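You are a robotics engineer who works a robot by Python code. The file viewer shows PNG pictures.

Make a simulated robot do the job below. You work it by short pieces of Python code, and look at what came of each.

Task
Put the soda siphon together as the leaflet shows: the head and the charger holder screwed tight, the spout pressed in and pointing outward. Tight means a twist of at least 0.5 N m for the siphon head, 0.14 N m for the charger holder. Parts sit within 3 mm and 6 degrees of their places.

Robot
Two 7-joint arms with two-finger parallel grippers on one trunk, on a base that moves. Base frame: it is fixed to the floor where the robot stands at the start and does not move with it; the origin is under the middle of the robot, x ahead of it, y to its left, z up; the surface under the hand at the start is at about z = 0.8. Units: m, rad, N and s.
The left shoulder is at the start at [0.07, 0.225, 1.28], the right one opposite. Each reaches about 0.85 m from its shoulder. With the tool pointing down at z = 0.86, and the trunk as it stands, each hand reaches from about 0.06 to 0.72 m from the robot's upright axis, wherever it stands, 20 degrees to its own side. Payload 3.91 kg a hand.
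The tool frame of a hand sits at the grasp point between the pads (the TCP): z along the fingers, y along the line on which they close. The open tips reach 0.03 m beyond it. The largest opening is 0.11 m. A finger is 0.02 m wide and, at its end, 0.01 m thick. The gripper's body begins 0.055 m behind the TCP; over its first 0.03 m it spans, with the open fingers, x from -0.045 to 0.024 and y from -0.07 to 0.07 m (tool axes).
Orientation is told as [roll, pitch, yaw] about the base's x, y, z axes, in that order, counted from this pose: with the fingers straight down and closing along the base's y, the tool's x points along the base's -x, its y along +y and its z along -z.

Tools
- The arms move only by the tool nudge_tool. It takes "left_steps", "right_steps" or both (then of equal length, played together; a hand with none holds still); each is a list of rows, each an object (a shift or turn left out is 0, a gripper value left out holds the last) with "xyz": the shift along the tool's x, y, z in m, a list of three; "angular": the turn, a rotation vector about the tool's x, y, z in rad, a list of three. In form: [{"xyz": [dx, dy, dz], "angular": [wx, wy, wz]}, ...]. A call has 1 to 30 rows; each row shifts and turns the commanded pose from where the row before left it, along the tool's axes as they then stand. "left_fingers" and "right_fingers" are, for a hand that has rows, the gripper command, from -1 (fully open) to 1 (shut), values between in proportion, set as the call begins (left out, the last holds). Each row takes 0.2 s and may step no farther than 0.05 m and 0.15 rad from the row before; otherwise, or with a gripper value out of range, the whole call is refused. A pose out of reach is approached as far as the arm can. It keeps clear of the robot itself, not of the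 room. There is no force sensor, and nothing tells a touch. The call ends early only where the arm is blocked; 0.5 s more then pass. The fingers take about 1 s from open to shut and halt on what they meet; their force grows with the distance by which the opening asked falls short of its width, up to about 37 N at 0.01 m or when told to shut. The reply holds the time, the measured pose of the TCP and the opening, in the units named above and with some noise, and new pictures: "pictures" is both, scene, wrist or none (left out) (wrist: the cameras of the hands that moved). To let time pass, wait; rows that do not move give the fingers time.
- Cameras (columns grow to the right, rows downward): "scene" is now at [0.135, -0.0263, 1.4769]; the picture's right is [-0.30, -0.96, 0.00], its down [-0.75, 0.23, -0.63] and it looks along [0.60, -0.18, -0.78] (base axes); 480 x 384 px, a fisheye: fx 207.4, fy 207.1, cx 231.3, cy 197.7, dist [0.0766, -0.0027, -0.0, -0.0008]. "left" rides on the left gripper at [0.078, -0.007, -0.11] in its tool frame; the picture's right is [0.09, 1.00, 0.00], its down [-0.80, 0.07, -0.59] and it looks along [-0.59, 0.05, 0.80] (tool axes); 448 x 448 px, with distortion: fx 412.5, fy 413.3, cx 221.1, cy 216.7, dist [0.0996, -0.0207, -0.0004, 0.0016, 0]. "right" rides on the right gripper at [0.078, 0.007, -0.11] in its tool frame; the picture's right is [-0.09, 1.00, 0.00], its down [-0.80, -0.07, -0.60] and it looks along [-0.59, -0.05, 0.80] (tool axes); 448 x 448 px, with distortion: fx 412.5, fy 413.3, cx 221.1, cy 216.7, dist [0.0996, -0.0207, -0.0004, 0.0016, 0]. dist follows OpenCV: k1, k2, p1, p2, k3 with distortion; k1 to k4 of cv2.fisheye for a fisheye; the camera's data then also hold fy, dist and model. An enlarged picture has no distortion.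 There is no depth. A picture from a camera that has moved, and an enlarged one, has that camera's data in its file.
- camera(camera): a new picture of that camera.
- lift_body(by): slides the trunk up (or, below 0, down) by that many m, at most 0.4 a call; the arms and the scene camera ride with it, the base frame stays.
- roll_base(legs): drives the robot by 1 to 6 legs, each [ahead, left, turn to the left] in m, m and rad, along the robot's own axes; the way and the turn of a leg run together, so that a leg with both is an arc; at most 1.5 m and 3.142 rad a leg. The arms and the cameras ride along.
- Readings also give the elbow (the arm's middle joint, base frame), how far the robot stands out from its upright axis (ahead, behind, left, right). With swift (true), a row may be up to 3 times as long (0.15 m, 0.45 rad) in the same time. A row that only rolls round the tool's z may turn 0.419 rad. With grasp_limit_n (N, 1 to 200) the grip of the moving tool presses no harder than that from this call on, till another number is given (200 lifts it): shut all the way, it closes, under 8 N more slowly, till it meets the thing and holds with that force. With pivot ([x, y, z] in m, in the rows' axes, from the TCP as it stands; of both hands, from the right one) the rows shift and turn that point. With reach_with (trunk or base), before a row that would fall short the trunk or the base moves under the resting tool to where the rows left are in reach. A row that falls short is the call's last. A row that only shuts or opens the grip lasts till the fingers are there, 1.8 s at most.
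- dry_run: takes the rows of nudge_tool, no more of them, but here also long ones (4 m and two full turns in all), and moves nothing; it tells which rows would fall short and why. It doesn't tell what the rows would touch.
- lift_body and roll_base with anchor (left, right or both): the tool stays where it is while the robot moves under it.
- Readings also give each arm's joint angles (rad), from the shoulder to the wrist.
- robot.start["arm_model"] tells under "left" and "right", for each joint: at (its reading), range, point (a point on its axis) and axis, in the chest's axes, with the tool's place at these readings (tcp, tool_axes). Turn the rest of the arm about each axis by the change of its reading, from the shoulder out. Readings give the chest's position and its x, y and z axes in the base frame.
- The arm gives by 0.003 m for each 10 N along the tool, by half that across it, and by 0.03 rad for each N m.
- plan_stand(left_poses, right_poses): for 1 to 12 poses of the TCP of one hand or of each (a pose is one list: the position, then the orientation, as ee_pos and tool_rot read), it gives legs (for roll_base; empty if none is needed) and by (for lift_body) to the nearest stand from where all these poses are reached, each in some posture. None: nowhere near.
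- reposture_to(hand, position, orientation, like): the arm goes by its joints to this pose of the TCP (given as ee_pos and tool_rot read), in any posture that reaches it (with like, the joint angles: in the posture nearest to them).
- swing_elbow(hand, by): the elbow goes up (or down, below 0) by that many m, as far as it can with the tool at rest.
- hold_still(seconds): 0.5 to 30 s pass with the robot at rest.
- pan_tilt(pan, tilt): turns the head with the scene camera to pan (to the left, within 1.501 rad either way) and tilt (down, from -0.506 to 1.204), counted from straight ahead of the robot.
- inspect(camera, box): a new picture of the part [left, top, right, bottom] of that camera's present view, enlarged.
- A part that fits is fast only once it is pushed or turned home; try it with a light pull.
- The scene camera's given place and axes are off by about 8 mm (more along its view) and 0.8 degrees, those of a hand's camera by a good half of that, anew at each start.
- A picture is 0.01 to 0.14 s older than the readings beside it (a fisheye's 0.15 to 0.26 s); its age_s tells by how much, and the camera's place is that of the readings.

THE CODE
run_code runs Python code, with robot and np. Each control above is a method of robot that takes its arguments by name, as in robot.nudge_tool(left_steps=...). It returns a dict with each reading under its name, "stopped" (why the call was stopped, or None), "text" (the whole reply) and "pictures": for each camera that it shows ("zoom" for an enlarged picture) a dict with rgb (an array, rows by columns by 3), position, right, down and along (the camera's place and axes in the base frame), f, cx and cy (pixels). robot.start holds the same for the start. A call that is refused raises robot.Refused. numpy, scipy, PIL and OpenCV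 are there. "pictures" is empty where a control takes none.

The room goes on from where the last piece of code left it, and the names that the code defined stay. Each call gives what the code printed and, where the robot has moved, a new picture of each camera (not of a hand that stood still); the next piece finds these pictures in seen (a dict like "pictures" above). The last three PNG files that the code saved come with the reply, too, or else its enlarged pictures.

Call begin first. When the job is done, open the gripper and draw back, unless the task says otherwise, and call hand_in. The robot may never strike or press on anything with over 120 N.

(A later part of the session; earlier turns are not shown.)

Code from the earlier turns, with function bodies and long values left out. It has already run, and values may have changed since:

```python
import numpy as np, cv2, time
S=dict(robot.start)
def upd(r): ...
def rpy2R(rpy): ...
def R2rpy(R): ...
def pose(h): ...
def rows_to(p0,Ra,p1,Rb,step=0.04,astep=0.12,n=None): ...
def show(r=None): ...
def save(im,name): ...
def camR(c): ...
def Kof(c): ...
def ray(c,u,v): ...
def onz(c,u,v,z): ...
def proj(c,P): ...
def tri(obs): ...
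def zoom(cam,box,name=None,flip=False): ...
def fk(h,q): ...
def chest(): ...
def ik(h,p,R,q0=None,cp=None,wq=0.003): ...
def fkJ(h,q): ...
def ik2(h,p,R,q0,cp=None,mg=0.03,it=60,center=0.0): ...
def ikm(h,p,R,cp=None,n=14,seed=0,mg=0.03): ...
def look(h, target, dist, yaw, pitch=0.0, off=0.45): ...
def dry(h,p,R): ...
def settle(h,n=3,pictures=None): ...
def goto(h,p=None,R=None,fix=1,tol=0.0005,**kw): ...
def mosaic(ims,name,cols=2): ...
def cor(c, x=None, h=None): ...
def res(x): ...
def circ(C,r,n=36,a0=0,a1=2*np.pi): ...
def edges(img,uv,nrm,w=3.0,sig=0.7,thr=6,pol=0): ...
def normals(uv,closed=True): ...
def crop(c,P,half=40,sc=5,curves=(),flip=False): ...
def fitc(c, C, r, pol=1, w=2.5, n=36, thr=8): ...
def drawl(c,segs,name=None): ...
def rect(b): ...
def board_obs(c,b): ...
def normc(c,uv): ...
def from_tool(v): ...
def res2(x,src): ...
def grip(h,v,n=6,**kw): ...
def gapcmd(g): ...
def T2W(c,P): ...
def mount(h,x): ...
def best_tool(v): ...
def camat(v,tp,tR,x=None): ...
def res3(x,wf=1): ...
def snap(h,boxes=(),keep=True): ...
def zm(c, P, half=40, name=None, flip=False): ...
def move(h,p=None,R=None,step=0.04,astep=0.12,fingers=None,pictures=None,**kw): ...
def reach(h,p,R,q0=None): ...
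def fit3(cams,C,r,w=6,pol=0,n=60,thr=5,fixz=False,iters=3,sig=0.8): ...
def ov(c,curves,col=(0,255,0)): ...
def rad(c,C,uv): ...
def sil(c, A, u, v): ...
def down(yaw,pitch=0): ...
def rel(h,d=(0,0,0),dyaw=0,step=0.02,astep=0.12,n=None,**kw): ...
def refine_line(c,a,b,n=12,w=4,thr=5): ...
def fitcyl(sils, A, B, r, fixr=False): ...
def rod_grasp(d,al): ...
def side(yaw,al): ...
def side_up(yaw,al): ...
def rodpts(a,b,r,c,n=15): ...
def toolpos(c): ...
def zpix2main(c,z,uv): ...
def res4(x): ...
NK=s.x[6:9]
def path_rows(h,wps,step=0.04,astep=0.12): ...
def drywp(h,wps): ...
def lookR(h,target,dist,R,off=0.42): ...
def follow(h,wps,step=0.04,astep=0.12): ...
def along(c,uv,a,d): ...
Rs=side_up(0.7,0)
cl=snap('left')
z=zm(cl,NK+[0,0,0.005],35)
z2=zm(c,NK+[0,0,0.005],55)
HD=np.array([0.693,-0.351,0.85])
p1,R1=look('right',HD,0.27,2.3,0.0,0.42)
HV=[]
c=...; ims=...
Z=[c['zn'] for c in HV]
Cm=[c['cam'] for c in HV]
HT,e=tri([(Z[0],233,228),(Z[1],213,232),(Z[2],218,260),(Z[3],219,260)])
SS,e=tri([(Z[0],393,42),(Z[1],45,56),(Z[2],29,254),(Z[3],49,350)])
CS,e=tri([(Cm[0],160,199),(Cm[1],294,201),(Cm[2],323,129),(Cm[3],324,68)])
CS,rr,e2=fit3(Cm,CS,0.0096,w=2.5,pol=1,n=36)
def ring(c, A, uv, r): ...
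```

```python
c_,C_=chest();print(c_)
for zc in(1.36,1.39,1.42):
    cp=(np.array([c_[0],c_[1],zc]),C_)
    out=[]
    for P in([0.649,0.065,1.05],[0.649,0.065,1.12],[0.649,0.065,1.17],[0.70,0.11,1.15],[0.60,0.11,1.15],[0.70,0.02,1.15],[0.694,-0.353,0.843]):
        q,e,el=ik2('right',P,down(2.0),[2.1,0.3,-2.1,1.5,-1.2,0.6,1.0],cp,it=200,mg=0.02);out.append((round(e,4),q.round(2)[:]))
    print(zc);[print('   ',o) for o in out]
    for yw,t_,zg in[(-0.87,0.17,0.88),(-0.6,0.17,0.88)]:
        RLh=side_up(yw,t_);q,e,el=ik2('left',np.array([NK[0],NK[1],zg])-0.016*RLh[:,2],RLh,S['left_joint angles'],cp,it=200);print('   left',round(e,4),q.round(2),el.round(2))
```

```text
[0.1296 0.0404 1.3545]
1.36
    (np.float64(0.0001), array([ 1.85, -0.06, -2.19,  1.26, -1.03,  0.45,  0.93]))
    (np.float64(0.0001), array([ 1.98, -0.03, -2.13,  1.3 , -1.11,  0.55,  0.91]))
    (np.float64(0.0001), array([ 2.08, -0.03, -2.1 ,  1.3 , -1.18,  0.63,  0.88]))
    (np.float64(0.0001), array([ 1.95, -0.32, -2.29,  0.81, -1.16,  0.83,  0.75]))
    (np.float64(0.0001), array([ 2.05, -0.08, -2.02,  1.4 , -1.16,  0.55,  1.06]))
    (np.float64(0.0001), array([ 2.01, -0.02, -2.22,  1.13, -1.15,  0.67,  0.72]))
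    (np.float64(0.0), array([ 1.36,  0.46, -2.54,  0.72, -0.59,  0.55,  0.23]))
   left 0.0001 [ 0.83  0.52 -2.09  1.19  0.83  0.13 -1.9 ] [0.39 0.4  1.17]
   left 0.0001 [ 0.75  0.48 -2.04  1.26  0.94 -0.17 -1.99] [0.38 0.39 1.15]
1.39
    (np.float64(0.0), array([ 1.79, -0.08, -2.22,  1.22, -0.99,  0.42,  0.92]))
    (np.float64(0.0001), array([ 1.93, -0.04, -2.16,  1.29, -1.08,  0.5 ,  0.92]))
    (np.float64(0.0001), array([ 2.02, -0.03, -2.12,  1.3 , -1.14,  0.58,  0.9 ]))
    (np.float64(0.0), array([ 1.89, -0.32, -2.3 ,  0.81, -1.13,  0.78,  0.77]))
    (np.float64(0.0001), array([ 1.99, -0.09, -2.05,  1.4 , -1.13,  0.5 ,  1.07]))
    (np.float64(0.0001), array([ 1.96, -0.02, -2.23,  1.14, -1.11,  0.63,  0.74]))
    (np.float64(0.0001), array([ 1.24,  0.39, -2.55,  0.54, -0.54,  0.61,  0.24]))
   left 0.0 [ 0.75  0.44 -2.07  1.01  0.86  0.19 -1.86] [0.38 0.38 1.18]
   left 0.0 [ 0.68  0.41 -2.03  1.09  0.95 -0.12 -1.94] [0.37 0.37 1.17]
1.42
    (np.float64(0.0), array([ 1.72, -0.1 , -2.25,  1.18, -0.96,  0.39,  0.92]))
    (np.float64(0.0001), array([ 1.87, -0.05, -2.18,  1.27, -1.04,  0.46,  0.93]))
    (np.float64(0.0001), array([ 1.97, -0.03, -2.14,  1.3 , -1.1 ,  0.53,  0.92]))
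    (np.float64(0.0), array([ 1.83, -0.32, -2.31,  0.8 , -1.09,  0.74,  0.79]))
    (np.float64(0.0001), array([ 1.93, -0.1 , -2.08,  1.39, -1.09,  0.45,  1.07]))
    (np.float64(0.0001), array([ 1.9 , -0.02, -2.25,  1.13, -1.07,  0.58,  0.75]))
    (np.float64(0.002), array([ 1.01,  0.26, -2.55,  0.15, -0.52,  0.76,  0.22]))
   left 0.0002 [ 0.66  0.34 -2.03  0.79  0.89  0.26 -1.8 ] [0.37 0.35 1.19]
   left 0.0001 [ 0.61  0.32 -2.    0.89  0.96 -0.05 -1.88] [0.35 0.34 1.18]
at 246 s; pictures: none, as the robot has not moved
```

```python
HX=np.array([0.6939,-0.3532]);ARM=1.492
Rg=down(2.19);pg=np.r_[HX,0.8445]
r=move('right',np.r_[HX,0.97],down(0.8),fingers=gapcmd(0.072))
r=move('right',np.r_[HX,0.93],Rg);c=snap('right');print(toolpos(c)-pg)
r=rel('right',pg+[0,0,0.05]-toolpos(c),step=0.01);c=snap('right');print(toolpos(c)-pg,R2rpy(c['bt'][1]))
z=zm(c,HT,125)
def headmodel(ax,z0,arm):
    e=np.array([np.cos(arm),np.sin(arm),0]);o=np.r_[ax,z0]
    return [circ(o+[0,0,0.0523],0.011),circ(o+[0,0,0.034],0.026,60),circ(o+0.069*e+[0,0,0.061],0.0096),circ(o-0.0445*e+[0,0,0.0463],0.0055,20)]
C,rr,e=fit3([z],np.r_[HX,HT[2]],0.011,w=8,fixz=True,thr=2);print(C,rr,e)
save(cv2.resize(ov(z,headmodel(HX,0.808,ARM)),None,fx=2,fy=2),'a.png')
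```

```text
[-0.001   0.0003  0.0872]
[-0.001   0.0003  0.0498] [-0.001  -0.0045  2.1902]
[ 0.6942 -0.3536  0.8603] 0.01200595180152721 0.2243577454653724
at 254 s; pictures: scene, right, a.png
```

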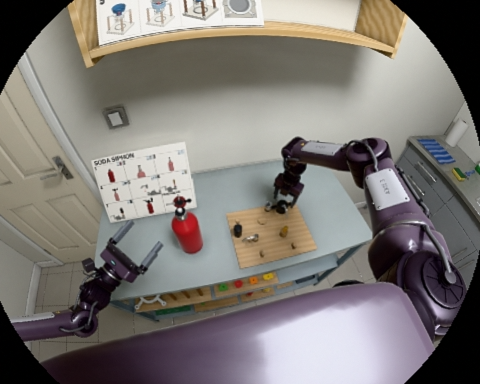

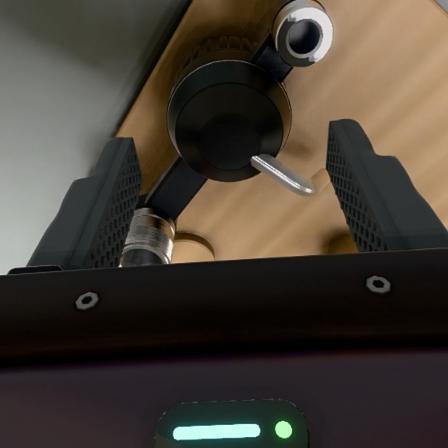

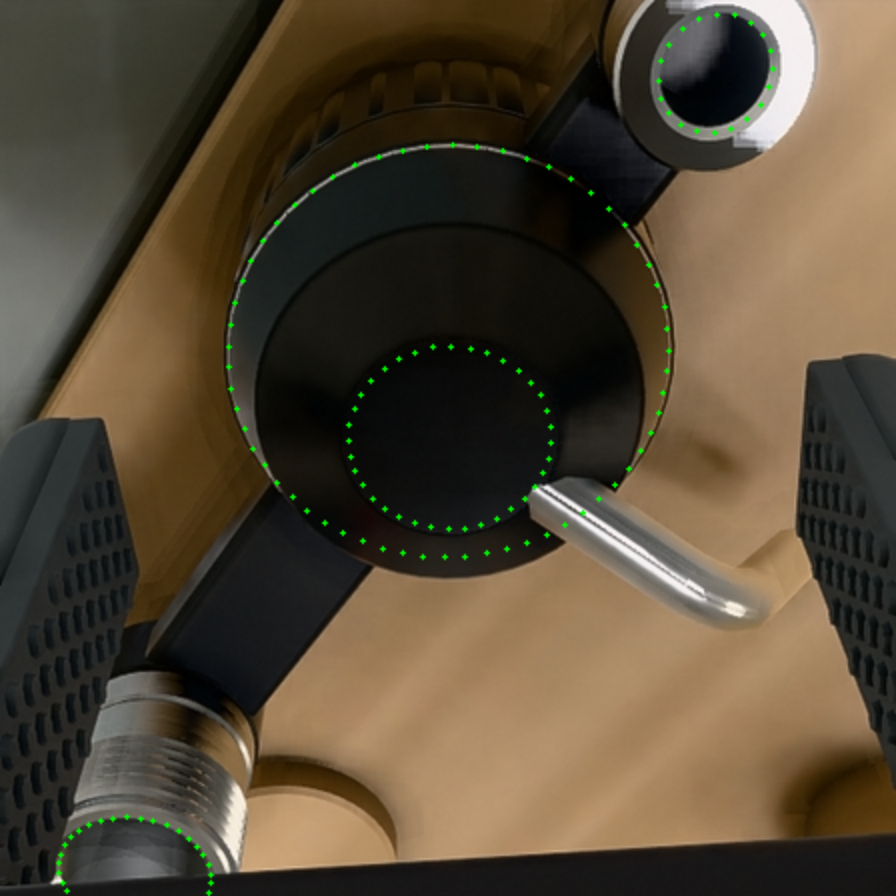

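```python
HX=np.array([0.6941,-0.3534]);pg=np.r_[HX,0.8445]
r=rel('right',pg+[0,0,0.015]-toolpos(c),step=0.006);c=snap('right');print(toolpos(c)-pg)
r=rel('right',pg-toolpos(c),step=0.004);c=snap('right');print(toolpos(c)-pg,R2rpy(c['bt'][1]))
z=zm(c,HT-[0,0,0.01],140);print(c['bt'][1].T@(np.r_[HX,0.808]-toolpos(c)))
save(cv2.resize(ov(z,headmodel(HX,0.808,ARM)),None,fx=2,fy=2),'a.png')
zs=zoom('scene',[255,180,305,230],'b.png')
```

```text
[-0.0004 -0.0011  0.0145]
[ 0.0003 -0.0001  0.0013] [-0.0008 -0.0054  2.1905]
[0.     0.0002 0.0378]
at 259 s; pictures: scene, right, a.png, b.png
```

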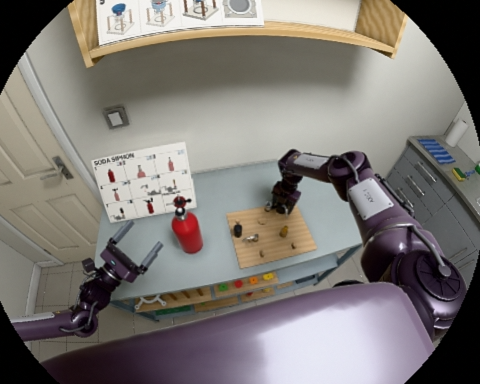

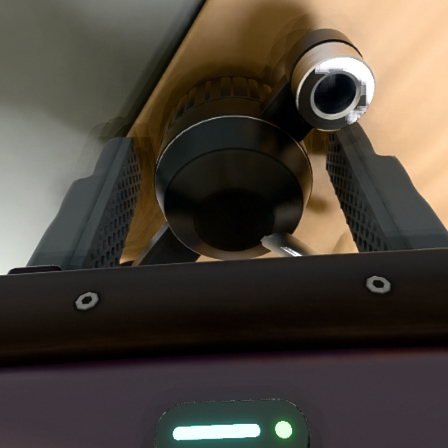

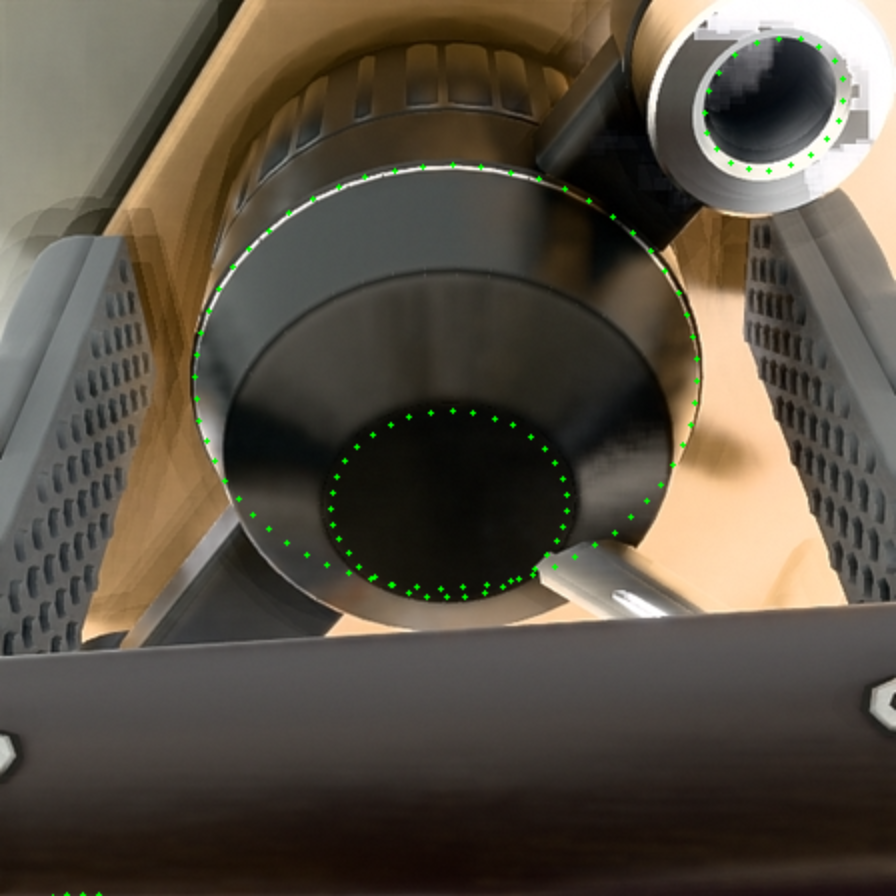

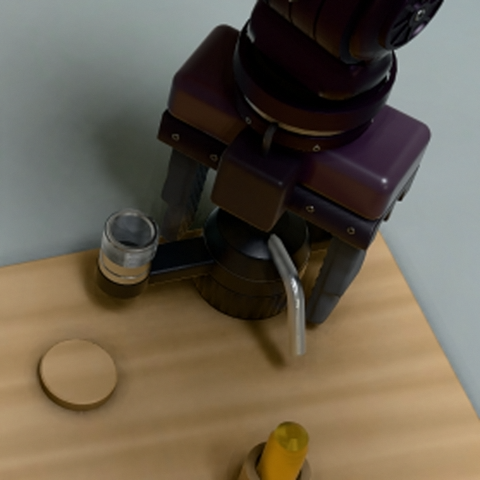

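```python
print(grip('right',gapcmd(0.060),4))
print(grip('right',1,8,grasp_limit_n=20));print(grip('right',1,5,grasp_limit_n=200))
c0=snap('right');HZ=0.0375
r=rel('right',[0,0,0.02],step=0.003)
c=snap('right');show();HG0=c
print(np.abs(c['rgb'].astype(int)-c0['rgb'])[110:250,160:310].mean())
mosaic([c0['rgb'],c['rgb']],'a.png')
zs=zoom('scene',[255,180,305,230],'b.png')
```

```text
0.0597
0.0536
0.0533
left [0.549, 0.1884, 1.0858] [-3.103, 1.47, -0.823] gap 0.1098 q [1.098, 1.22, -2.25, 2.011, 0.962, 0.335, -2.124]
right [0.6949, -0.3544, 0.8664] [0.0, -0.003, 2.19] gap 0.0533 q [1.342, 0.581, -2.164, 0.764, -0.897, 0.344, -0.257]
t 266.4 stopped None
3.608587301587302
at 266 s; pictures: scene, right, a.png, b.png
```

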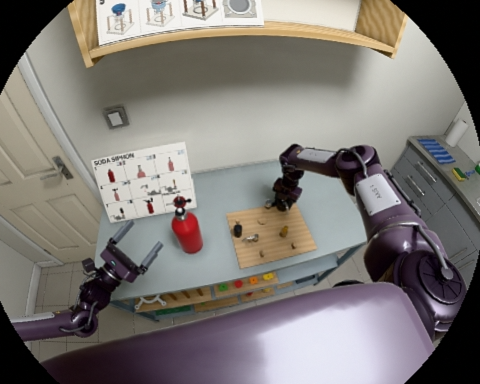

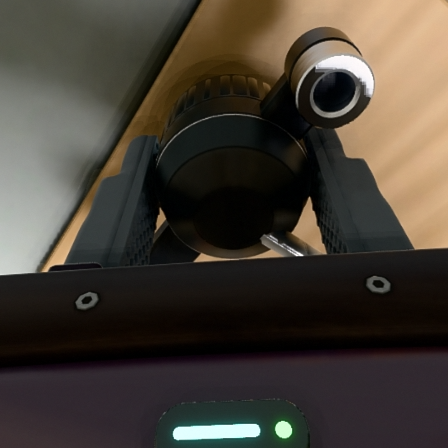

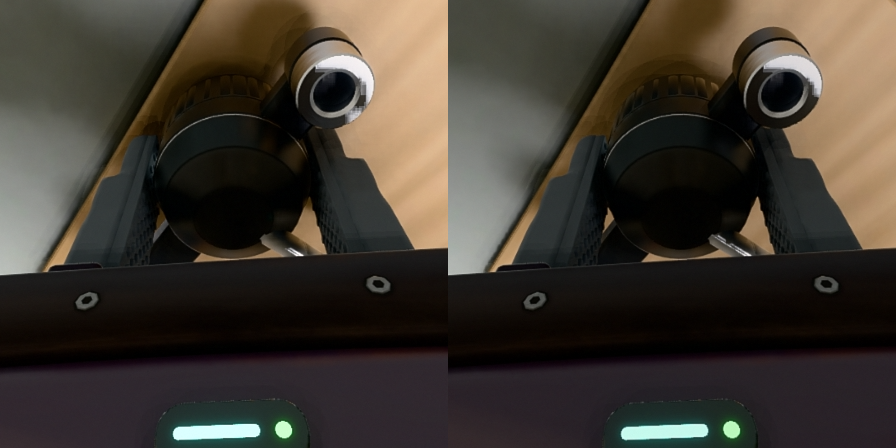

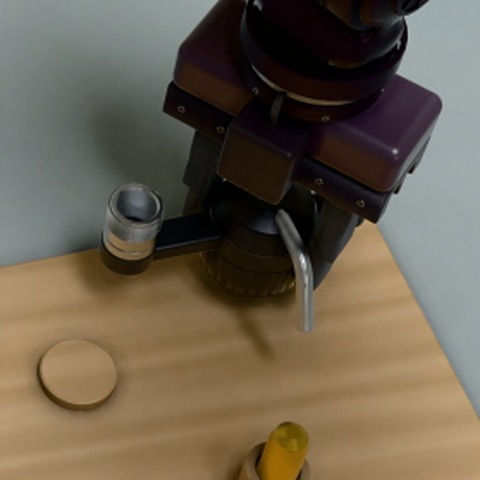

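```python
RL=side_up(-0.87,-0.3);pL=lookR('left',NK+[0,0,0.01],0.31,RL,0.42);print(pL,reach('left',pL,RL))
wps=[([0.69,-0.35,1.0],Rg),([0.66,-0.16,1.12],down(3.9)),([0.655,-0.05,1.12],down(5.6)),([NK[0],NK[1],1.11],down(5.6))]
t=drywp('right',wps);print(t)
r=move('left',pL,RL)
if 'every row' in t: print(follow('right',wps))
show();c=snap('right');print(toolpos(c)-NK,R2rpy(c['bt'][1]))
cl=snap('left');z=zm(cl,NK+[0,0,0.025],75,'a.png')
zs=zoom('scene',[140,160,220,240],'b.png')
```

```text
[0.5376 0.2059 1.034 ] (np.float64(0.0), array([ 0.81,  0.96, -2.17,  1.61,  1.38,  0.47, -1.93]))
every row is in reach
SHORT [-0.0048 -0.0024 -0.0031] 0.005546587104053884 []
True
left [0.5406, 0.2091, 1.0337] [3.131, 1.274, -0.89] gap 0.1098 q [0.682, 1.007, -1.986, 1.62, 1.283, 0.555, -1.951]
right [0.6444, 0.0629, 1.1069] [-0.001, -0.005, -0.681] gap 0.0533 q [1.986, -0.023, -2.157, 1.363, -1.065, 0.517, -2.635]
t 277.7 stopped None
[-0.0061 -0.0016  0.079 ] [-0.0016 -0.0061 -0.6795]
at 280 s; pictures: scene, right, left, a.png, b.png
```

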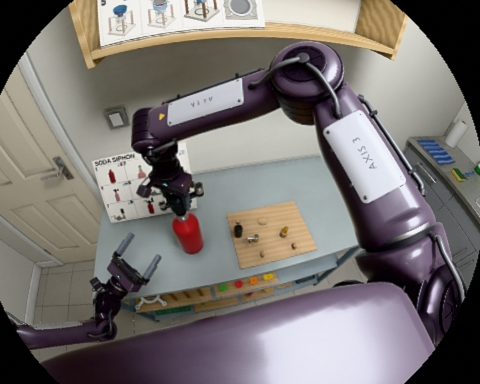

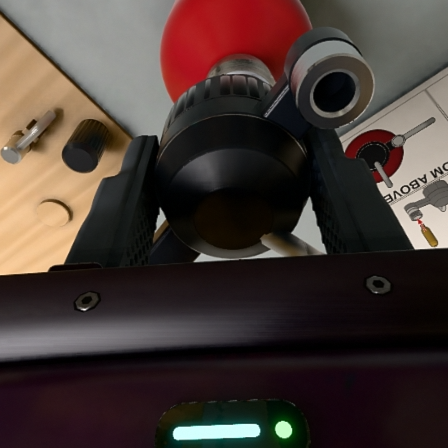

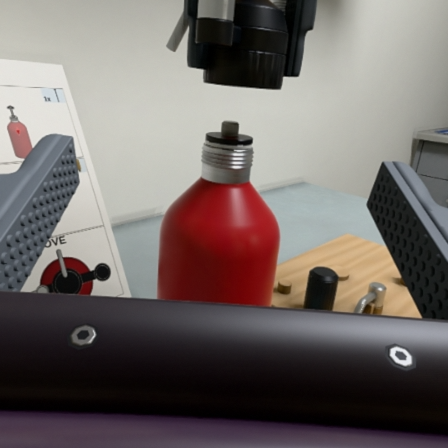

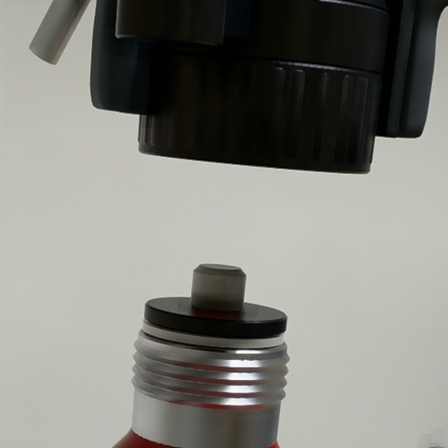

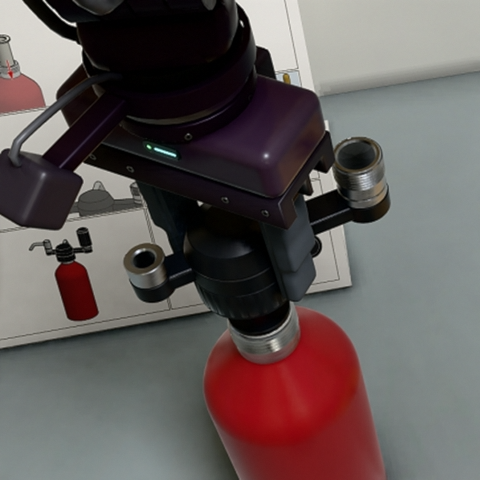

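```python
r=move('right',[NK[0],NK[1],1.087],down(5.6),step=0.008)
c=snap('right');print(toolpos(c)-NK,R2rpy(c['bt'][1]))
cl=snap('left');z=zm(cl,NK+[0,0,0.015],55)
def sides(c,A,r,z0,z1,w=10,n=8,thr=6):
    # lateral offset (to the picture's right) and radius of an upright cylinder near axis A, from its two outlines
    A=np.array(A,float);out=[]
    for L in rodpts(np.r_[A[:2],z0],np.r_[A[:2],z1],r,c,n):
        uv=proj(c,L);e,ok=edges(c['rgb'],uv,normals(uv,False),w,thr=thr)
        out.append(np.median([sil(c,A,*p)[0] for p in e[ok]]) if ok.any() else np.nan)
    return round((out[0]+out[1])/2,5),round(abs(out[0]-out[1])/2,5)
hb=toolpos(c)[2]-HZ
print('neck',sides(z,NK,0.018,1.007,1.013),'skirt',sides(z,NK,0.0272,hb+0.001,hb+0.005))
save(cv2.resize(ov(z,rodpts(np.r_[NK[:2],hb],np.r_[NK[:2],hb+0.02],0.0272,z,6)+rodpts(np.r_[NK[:2],1.005],NK,0.018,z,6)),None,fx=2,fy=2),'a.png')
z2=zm(c,NK-[0,0,0.02],90)
save(cv2.resize(ov(z2,[circ(np.r_[NK[:2],0.96],0.046,60),circ(np.r_[NK[:2],1.005],0.018,40)]),None,fx=2,fy=2),'b.png')
zs=zoom('scene',[160,185,205,230],'c.png')
```

```text
[0.0019 0.0005 0.0589] [ 0.0058  0.0008 -0.6787]
neck (np.float64(0.0005), np.float64(0.0183)) skirt (np.float64(nan), np.float64(nan))
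at 282 s; pictures: scene, right, a.png, b.png, c.png
```

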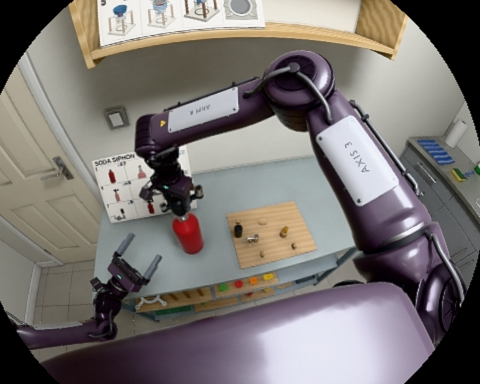

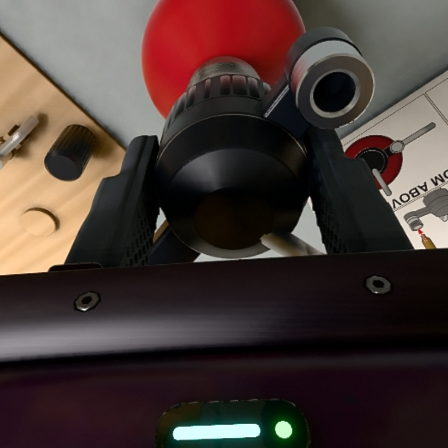

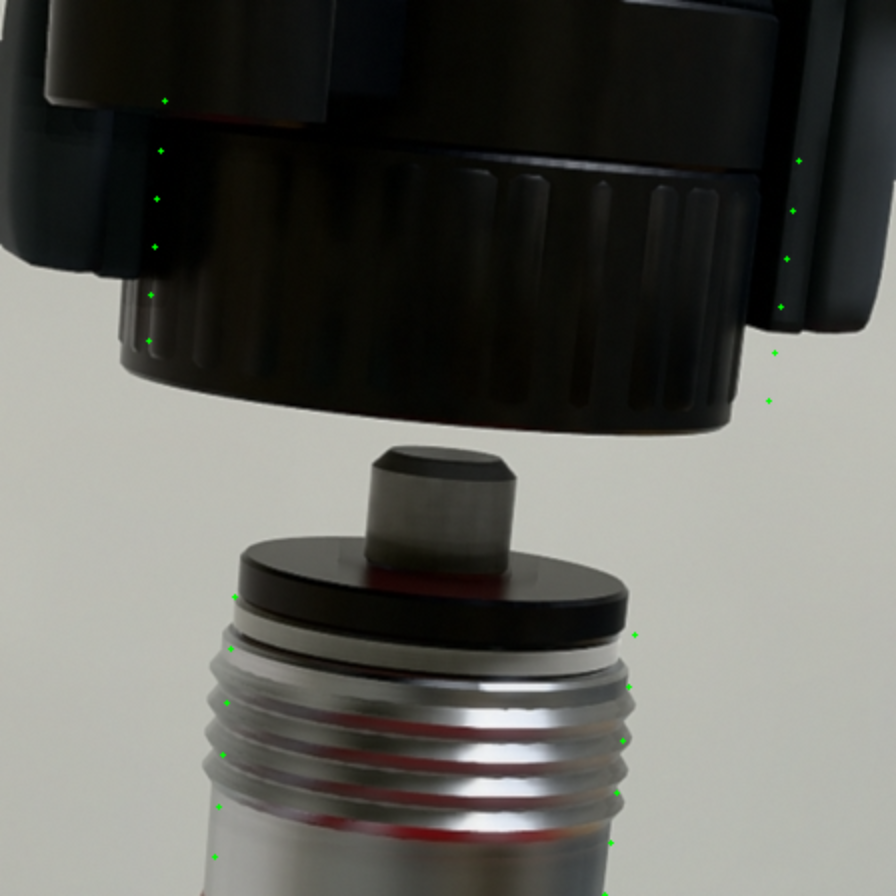

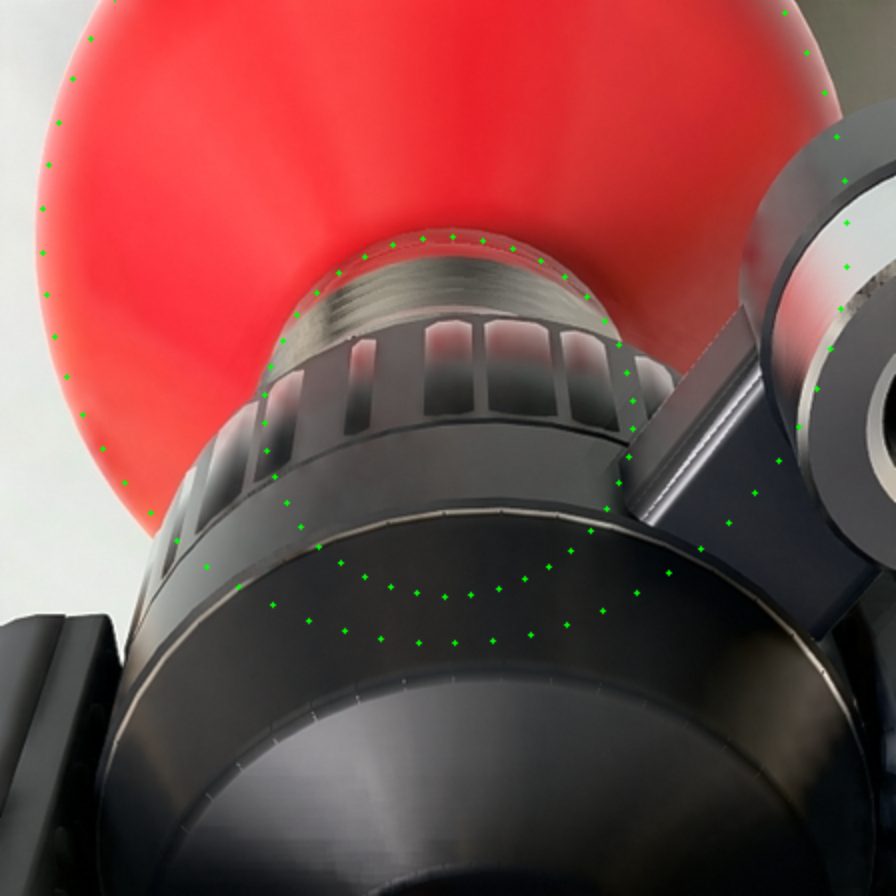

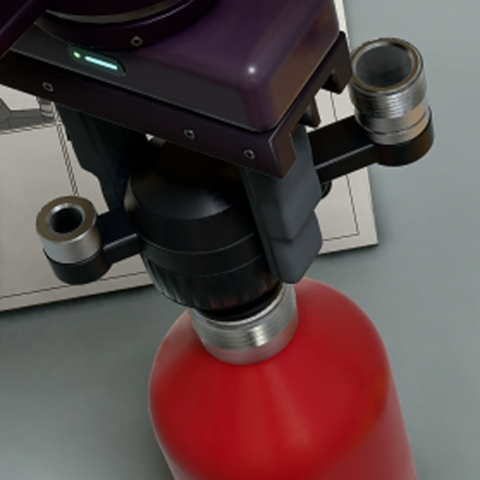

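```python
r=rel('right',[-0.0024,-0.0007,-0.004],step=0.003)
r=rel('right',[0,0,-0.007],step=0.002)
def sideview(name=None):
    c=snap('right',keep=False);cl=snap('left',keep=False);z=zm(cl,NK+[0,0,0.0],50)
    hb=toolpos(c)[2]-HZ
    n=sides(z,NK,0.018,1.004,1.008,w=14);s_=sides(z,NK,0.0272,hb+0.001,hb+0.004,w=14)
    print('tool',toolpos(c)-NK,R2rpy(c['bt'][1]),'bottom',round(hb,4),'neck',n,'skirt',s_)
    if name:save(cv2.resize(z['rgb'],None,fx=2,fy=2),name)
    return c,cl,z
c,cl,z=sideview('a.png')
z2=zm(c,NK-[0,0,0.02],90)
save(cv2.resize(ov(z2,[circ(np.r_[NK[:2],0.96],0.046,60),circ(np.r_[NK[:2],1.005],0.018,40)]),None,fx=2,fy=2),'b.png')
zs=zoom('scene',[162,192,198,228],'c.png')
```

```text
tool [0.0006 0.0007 0.0477] [ 0.0058 -0.0003 -0.6783] bottom 1.0391 neck (np.float64(0.0005), np.float64(0.0183)) skirt (np.float64(0.00125), np.float64(0.02705))
at 285 s; pictures: scene, right, a.png, b.png, c.png
```

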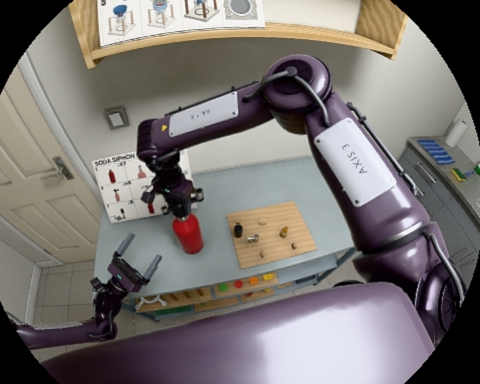

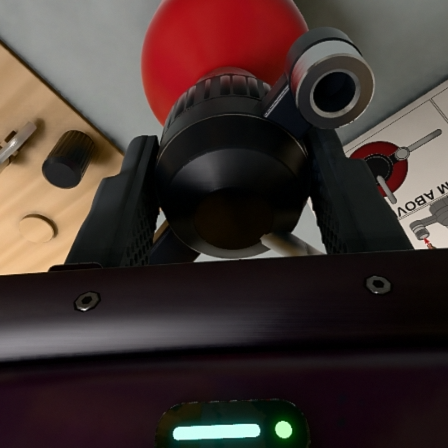

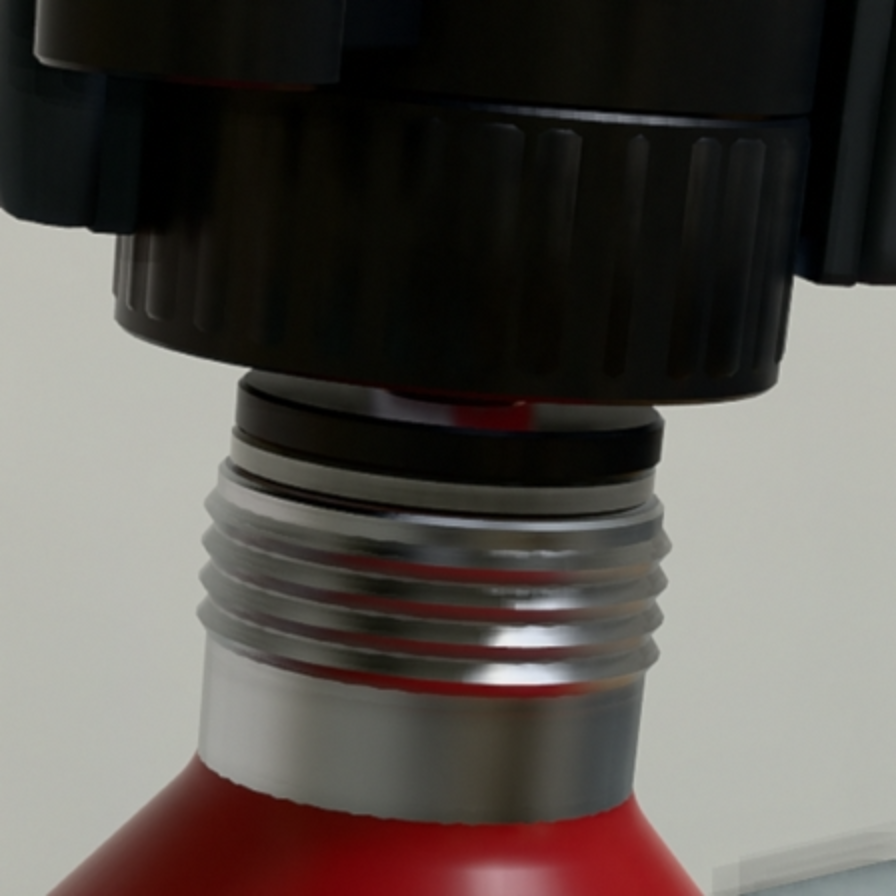

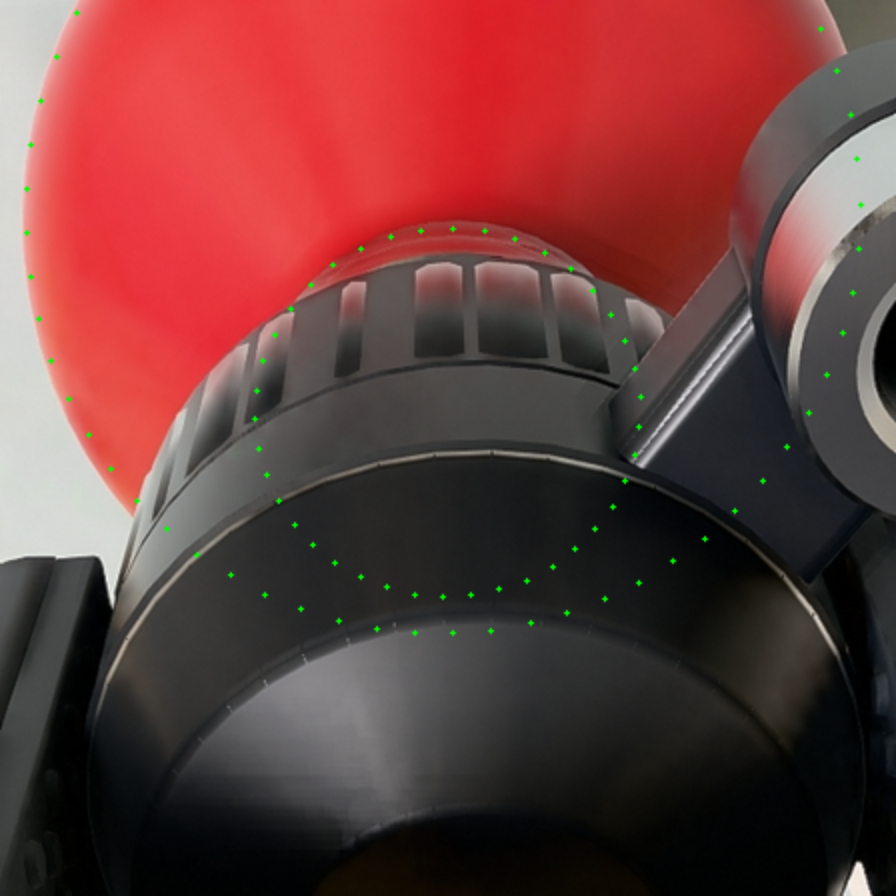

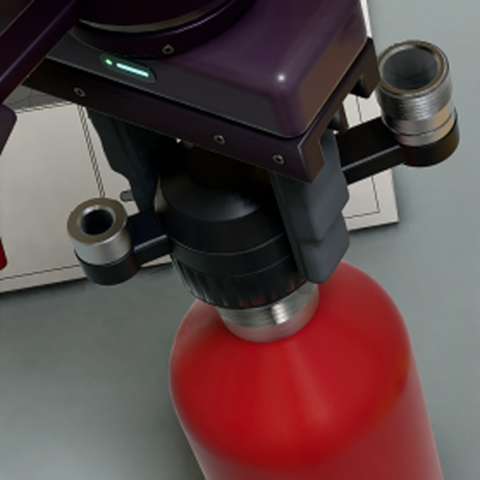

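```python
def edgez(c,A,r,z0,w=14,pol=0,span=0.6,thr=6):
    A=np.array(A,float);a=np.arctan2(*(c['position']-A)[[1,0]]);P=circ(np.r_[A[:2],z0],r,15,a-span,a+span)
    uv=proj(c,P);e,ok=edges(c['rgb'],uv,normals(uv,False),w,thr=thr)
    return float(np.median([ring(c,A,p,r) for p in e[ok]])) if ok.any() else np.nan
print(edgez(z,NK,0.0183,1.004),edgez(z,NK,0.0265,1.038))
r=rel('right',[-0.00057,-0.00048,-0.003],step=0.002);ims=[]
for i in range(4):
    c,cl,z=sideview();zb=edgez(z,NK,0.0265,toolpos(c)[2]-HZ-0.001,w=9);zn=edgez(z,NK,0.0183,1.004);print('   skirt above neck base',round(zb-zn,4),zn);ims.append(z['rgb'])
    if i<3:r=rel('right',[0,0,-0.003],step=0.0015)
mosaic(ims,'a.png')
```

```text
1.0022 1.0368
tool [ 0.0006 -0.0003  0.0449] [ 0.0051 -0.0002 -0.6791] bottom 1.0363 neck (np.float64(0.0005), np.float64(0.0183)) skirt (np.float64(0.0006), np.float64(0.027))
   skirt above neck base 0.0325 1.0022
tool [ 0.0003 -0.0002  0.0415] [ 0.005   0.0002 -0.6783] bottom 1.033 neck (np.float64(0.00025), np.float64(0.01825)) skirt (np.float64(0.0002), np.float64(0.027))
   skirt above neck base 0.0289 1.0022
tool [0.0001 0.0009 0.0397] [ 0.005  -0.0003 -0.6781] bottom 1.0311 neck (np.float64(0.00025), np.float64(0.01825)) skirt (np.float64(0.00095), np.float64(0.02705))
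   skirt above neck base nan 1.0022
tool [ 0.0006 -0.0003  0.0358] [ 0.0058 -0.0002 -0.678 ] bottom 1.0272 neck (np.float64(0.00025), np.float64(0.01825)) skirt (np.float64(0.00115), np.float64(0.02705))
   skirt above neck base 0.0229 1.0022
at 292 s; pictures: scene, right, a.png
```

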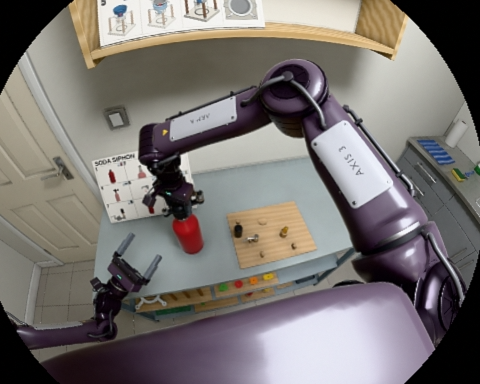

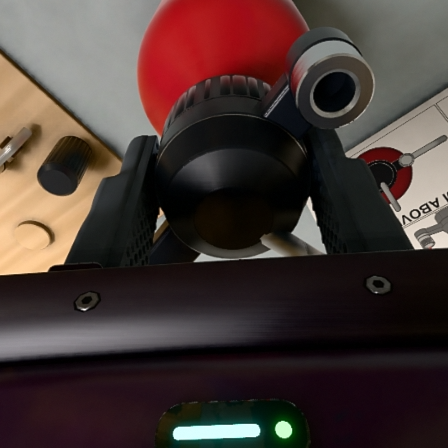

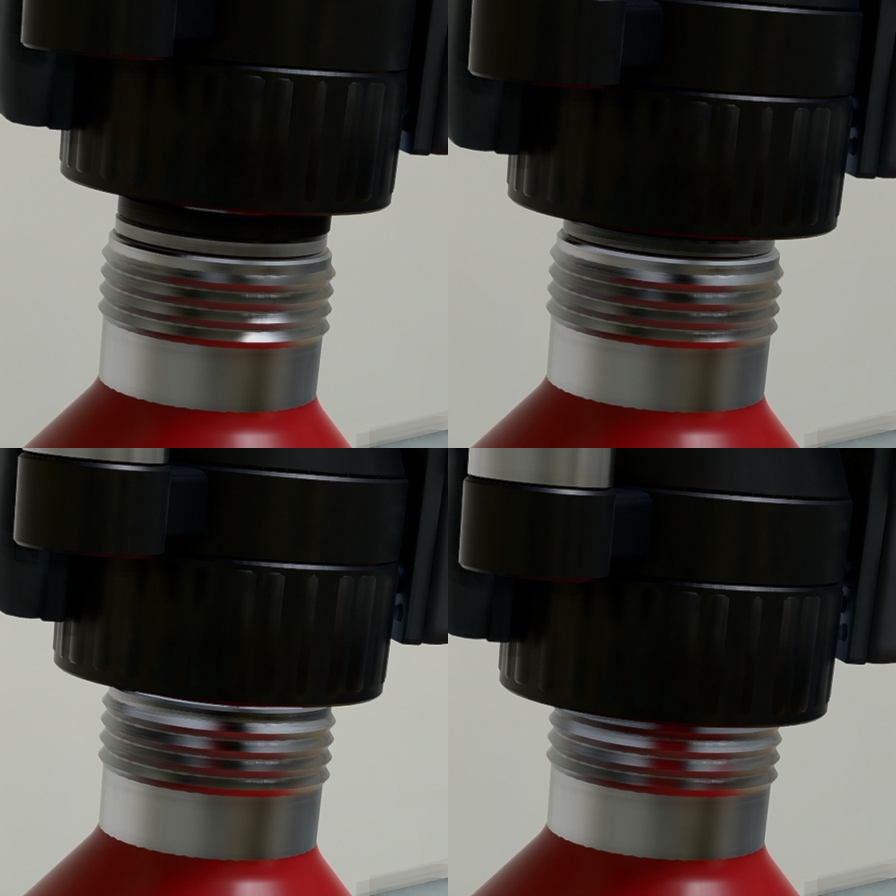

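```python
def headz(prev,name=None):
    c,cl,z=sideview(name);zn=edgez(z,NK,0.0183,1.0025);zb=edgez(z,NK,0.0265,zn+prev,w=16);print('   skirt above neck base',round(zb-zn,4),zn);return zb-zn,z
hz=0.0229;ims=[]
r=rel('right',[-0.0005,-0.0004,0])
for i in range(4):
    r=rel('right',[0,0,-0.002],step=0.001);h2,z=headz(hz-0.001);ims.append(z['rgb'])
    d=hz-h2;hz=h2
    if not d>0.001:break
mosaic(ims,'a.png')
```

```text
tool [ 0.0002 -0.0004  0.0335] [ 0.0057  0.0003 -0.6787] bottom 1.025 neck (np.float64(0.00025), np.float64(0.01825)) skirt (np.float64(5e-05), np.float64(0.02705))
   skirt above neck base 0.021 1.0022
tool [0.0006 0.     0.0329] [ 0.0034 -0.0017 -0.6785] bottom 1.0243 neck (np.float64(0.00055), np.float64(0.01825)) skirt (np.float64(0.0005), np.float64(0.027))
   skirt above neck base 0.0181 1.0023
tool [0.0005 0.0001 0.0328] [ 0.0022 -0.0029 -0.6785] bottom 1.0243 neck (np.float64(0.00045), np.float64(0.01825)) skirt (np.float64(0.00045), np.float64(0.02705))
   skirt above neck base 0.0162 1.0023
tool [0.0005 0.     0.0328] [ 0.0035 -0.0018 -0.6786] bottom 1.0243 neck (np.float64(0.00035), np.float64(0.01825)) skirt (np.float64(0.0003), np.float64(0.027))
   skirt above neck base 0.0161 1.0024
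at 300 s; pictures: scene, right, a.png
```

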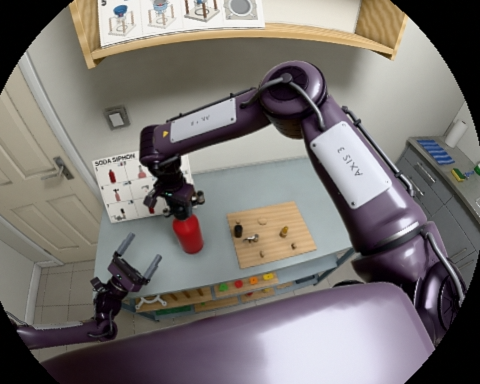

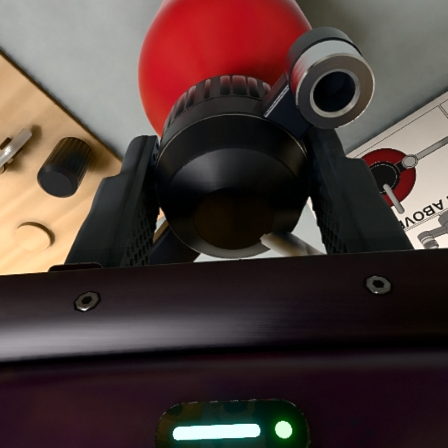

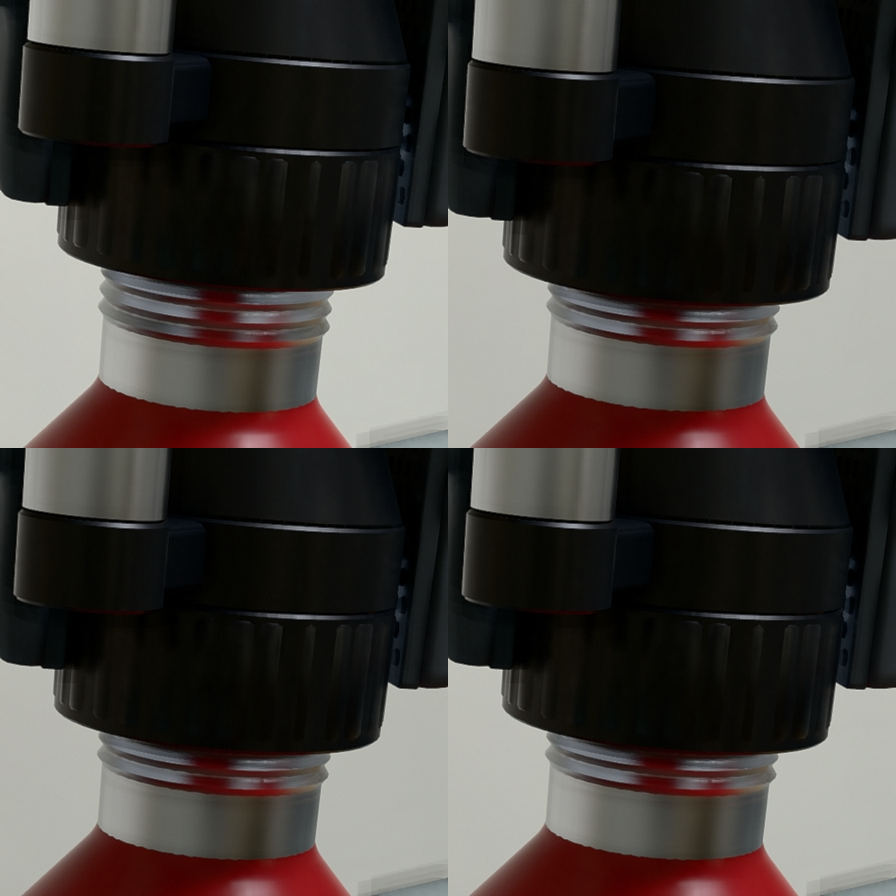

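```python
r=rel('right',[0,0,0.0015])
RLh=side_up(-0.87,0.15);pLh=np.array([NK[0],NK[1],0.885])-0.014*RLh[:,2]
wl=[([0.535,0.20,0.97],side_up(-0.87,-0.05)),(pLh-0.10*RLh[:,2],RLh)]
print(drywp('left',wl+[(pLh,RLh)]))
print(follow('left',wl,step=0.025))
cl=snap('left');print(toolpos(cl),pLh-0.10*RLh[:,2])
print(sides(cl['cam'],NK,0.046,0.83,0.87,w=8))
save(ov(cl['cam'],rodpts(np.r_[NK[:2],0.80],np.r_[NK[:2],0.95],0.046,cl['cam'])),'a.png');show()
```

```text
every row is in reach
True
[0.5769 0.1504 0.9055] [0.5765 0.1515 0.902 ]
(np.float64(0.00055), np.float64(0.04685))
left [0.5767, 0.1515, 0.9056] [0.002, 1.425, 2.276] gap 0.1098 q [0.709, 0.84, -1.958, 1.482, 0.817, 0.271, -2.098]
right [0.6505, 0.0663, 1.0597] [0.004, -0.003, -0.679] gap 0.0533 q [1.89, -0.054, -2.206, 1.302, -1.005, 0.466, -2.642]
t 302.6 stopped None
at 303 s; pictures: scene, left, a.png
```

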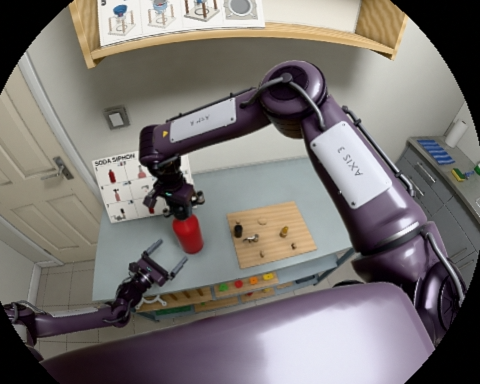

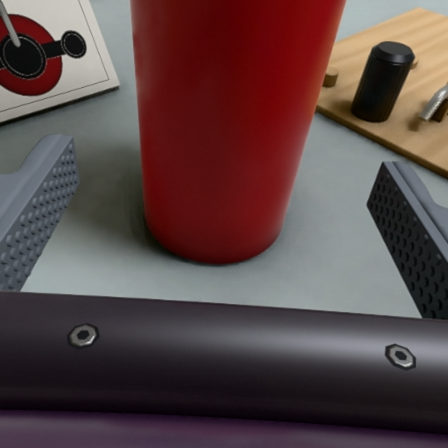

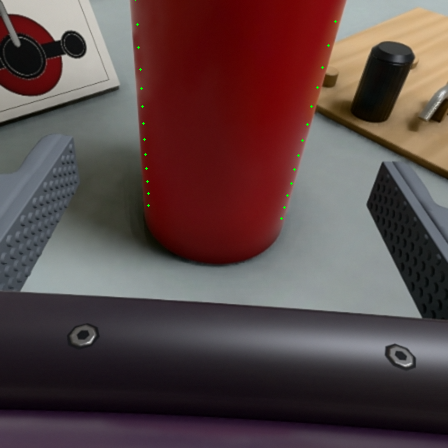

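```python
pLh=pLh+0.0005*np.array([0.76,0.64,0])
r=move('left',pLh-0.045*RLh[:,2],RLh,step=0.015);cl=snap('left');print(RLh.T@(toolpos(cl)-pLh),sides(cl['cam'],NK,0.0468,0.83,0.88,w=8))
r=rel('left',pLh-toolpos(cl),step=0.01);cl=snap('left');print(RLh.T@(toolpos(cl)-pLh),sides(cl['cam'],NK,0.0468,0.895,0.92,w=8),cl['bt'][1][:,1])
save(ov(cl['cam'],rodpts(np.r_[NK[:2],0.80],np.r_[NK[:2],0.95],0.0468,cl['cam'])),'a.png');show()
zs=zoom('scene',[130,180,230,280],'b.png')
```

```text
[-0.0019  0.0007 -0.0425] (np.float64(-8e-05), np.float64(0.04702))
[-0.0001 -0.0001 -0.0009] (nan, nan) [-0.7629 -0.6465  0.0011]
left [0.6399, 0.0771, 0.887] [0.011, 1.418, 2.285] gap 0.1098 q [0.733, 0.567, -1.894, 1.22, 0.728, 0.215, -2.021]
right [0.6506, 0.0663, 1.0596] [0.004, -0.003, -0.679] gap 0.0533 q [1.89, -0.056, -2.206, 1.302, -1.005, 0.466, -2.641]
t 306.4 stopped None
at 306 s; pictures: scene, left, a.png, b.png
```

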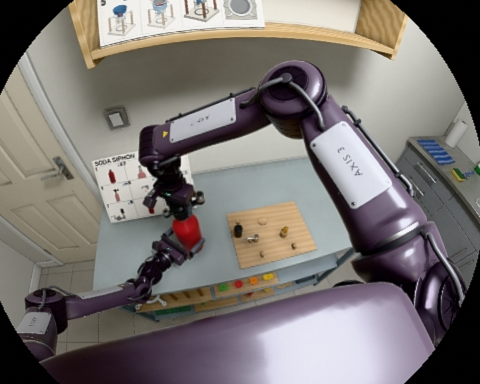

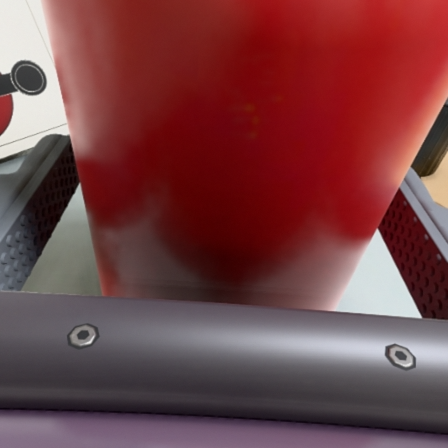

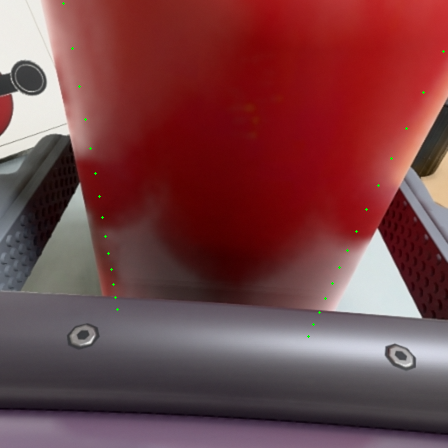

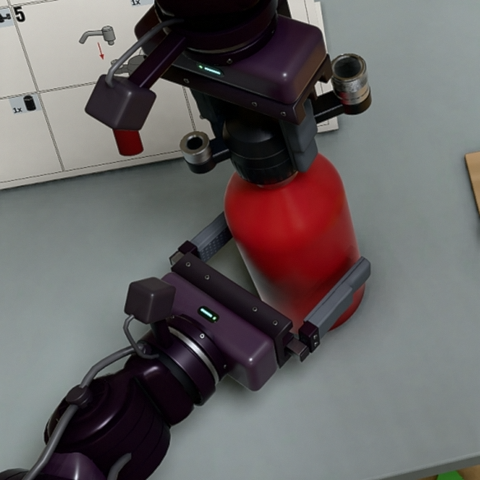

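```python
print(grip('left',gapcmd(0.099),4))
print(grip('left',1,7,grasp_limit_n=12));print(grip('left',1,5,grasp_limit_n=200))
show()
def yawof(R): return np.arctan2(-R[1,0],-R[0,0])
def wrap(a): return (a+np.pi)%(2*np.pi)-np.pi
def lyaw():
    R=pose('left')[1];return np.arctan2(R[1,1],R[0,1])
def screw(total,step=0.15,pitch=0.0033,lim=0.02,y0=None,l0=None,pr=3):
    y0=yawof(pose('right')[1]) if y0 is None else y0;l0=lyaw() if l0 is None else l0;done=0;log=[];i=0
    while done<total-1e-6:
        a=min(step,total-done);r=upd(robot.nudge_tool(right_steps=[{'xyz':[0,0,pitch*a/2/np.pi],'angular':[0,0,a]},{}]));done+=a
        p,R=pose('right');lag=wrap(yawof(R)-(y0-done));ll=wrap(l0-lyaw());log.append((done,lag,ll,*p))
        stop=lag>lim or r['stopped']
        if i%pr==0 or stop or done>=total-1e-6:print(f'{done:.3f} lag {lag:.4f} left {ll:.4f}',p,S['right_tool_rot'][:2],S['right_finger_gap'],S['right_joint angles'][6],r['stopped'] or '')
        i+=1
        if stop:break
    return done,y0-done,l0,np.array(log)
done,ycmd,l0,lg=screw(1.8,pr=1)
c=snap('right');mosaic([HG0['rgb'],c['rgb']],'a.png')
zs=zoom('scene',[145,175,215,245],'b.png')
```

```text
0.0991
0.0948
0.0944
left [0.6409, 0.0762, 0.8885] [0.012, 1.419, 2.281] gap 0.0944 q [0.733, 0.567, -1.894, 1.22, 0.726, 0.218, -2.019]
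right [0.6508, 0.0663, 1.0596] [0.003, -0.003, -0.681] gap 0.0533 q [1.888, -0.058, -2.208, 1.299, -1.007, 0.466, -2.641]
t 311.1 stopped None
0.150 lag 0.0040 left 0.0012 [0.6504 0.0657 1.0597] [0.004, 0.0] 0.0533 -2.513 
0.300 lag 0.0000 left 0.0020 [0.651  0.0662 1.0595] [0.002, -0.001] 0.0533 -2.388 
0.450 lag 0.0050 left 0.0040 [0.6509 0.0661 1.0594] [0.0, -0.001] 0.0533 -2.26 
0.600 lag -0.0010 left 0.0040 [0.6509 0.066  1.0594] [0.002, -0.001] 0.0533 -2.126 
0.750 lag 0.0010 left 0.0021 [0.6508 0.066  1.0593] [0.003, 0.0] 0.0533 -1.995 
0.900 lag 0.0030 left 0.0031 [0.6506 0.0658 1.0593] [0.002, -0.001] 0.0533 -1.866 
1.050 lag 0.0020 left 0.0030 [0.6501 0.0651 1.0601] [-0.001, -0.001] 0.0533 -1.731 
1.200 lag 0.0050 left 0.0010 [0.6501 0.0653 1.06  ] [-0.001, 0.0] 0.0533 -1.599 
1.350 lag 0.0010 left 0.0029 [0.6501 0.0655 1.0599] [0.0, 0.0] 0.0533 -1.463 
1.500 lag 0.0030 left 0.0029 [0.65   0.0656 1.0598] [0.001, 0.0] 0.0533 -1.314 
1.650 lag -0.0000 left 0.0009 [0.65   0.0656 1.0598] [-0.001, -0.002] 0.0533 -1.173 
1.800 lag 0.0050 left 0.0009 [0.6499 0.0653 1.0605] [0.0, 0.001] 0.0533 -1.025
at 318 s; pictures: scene, right, left, a.png, b.png
```

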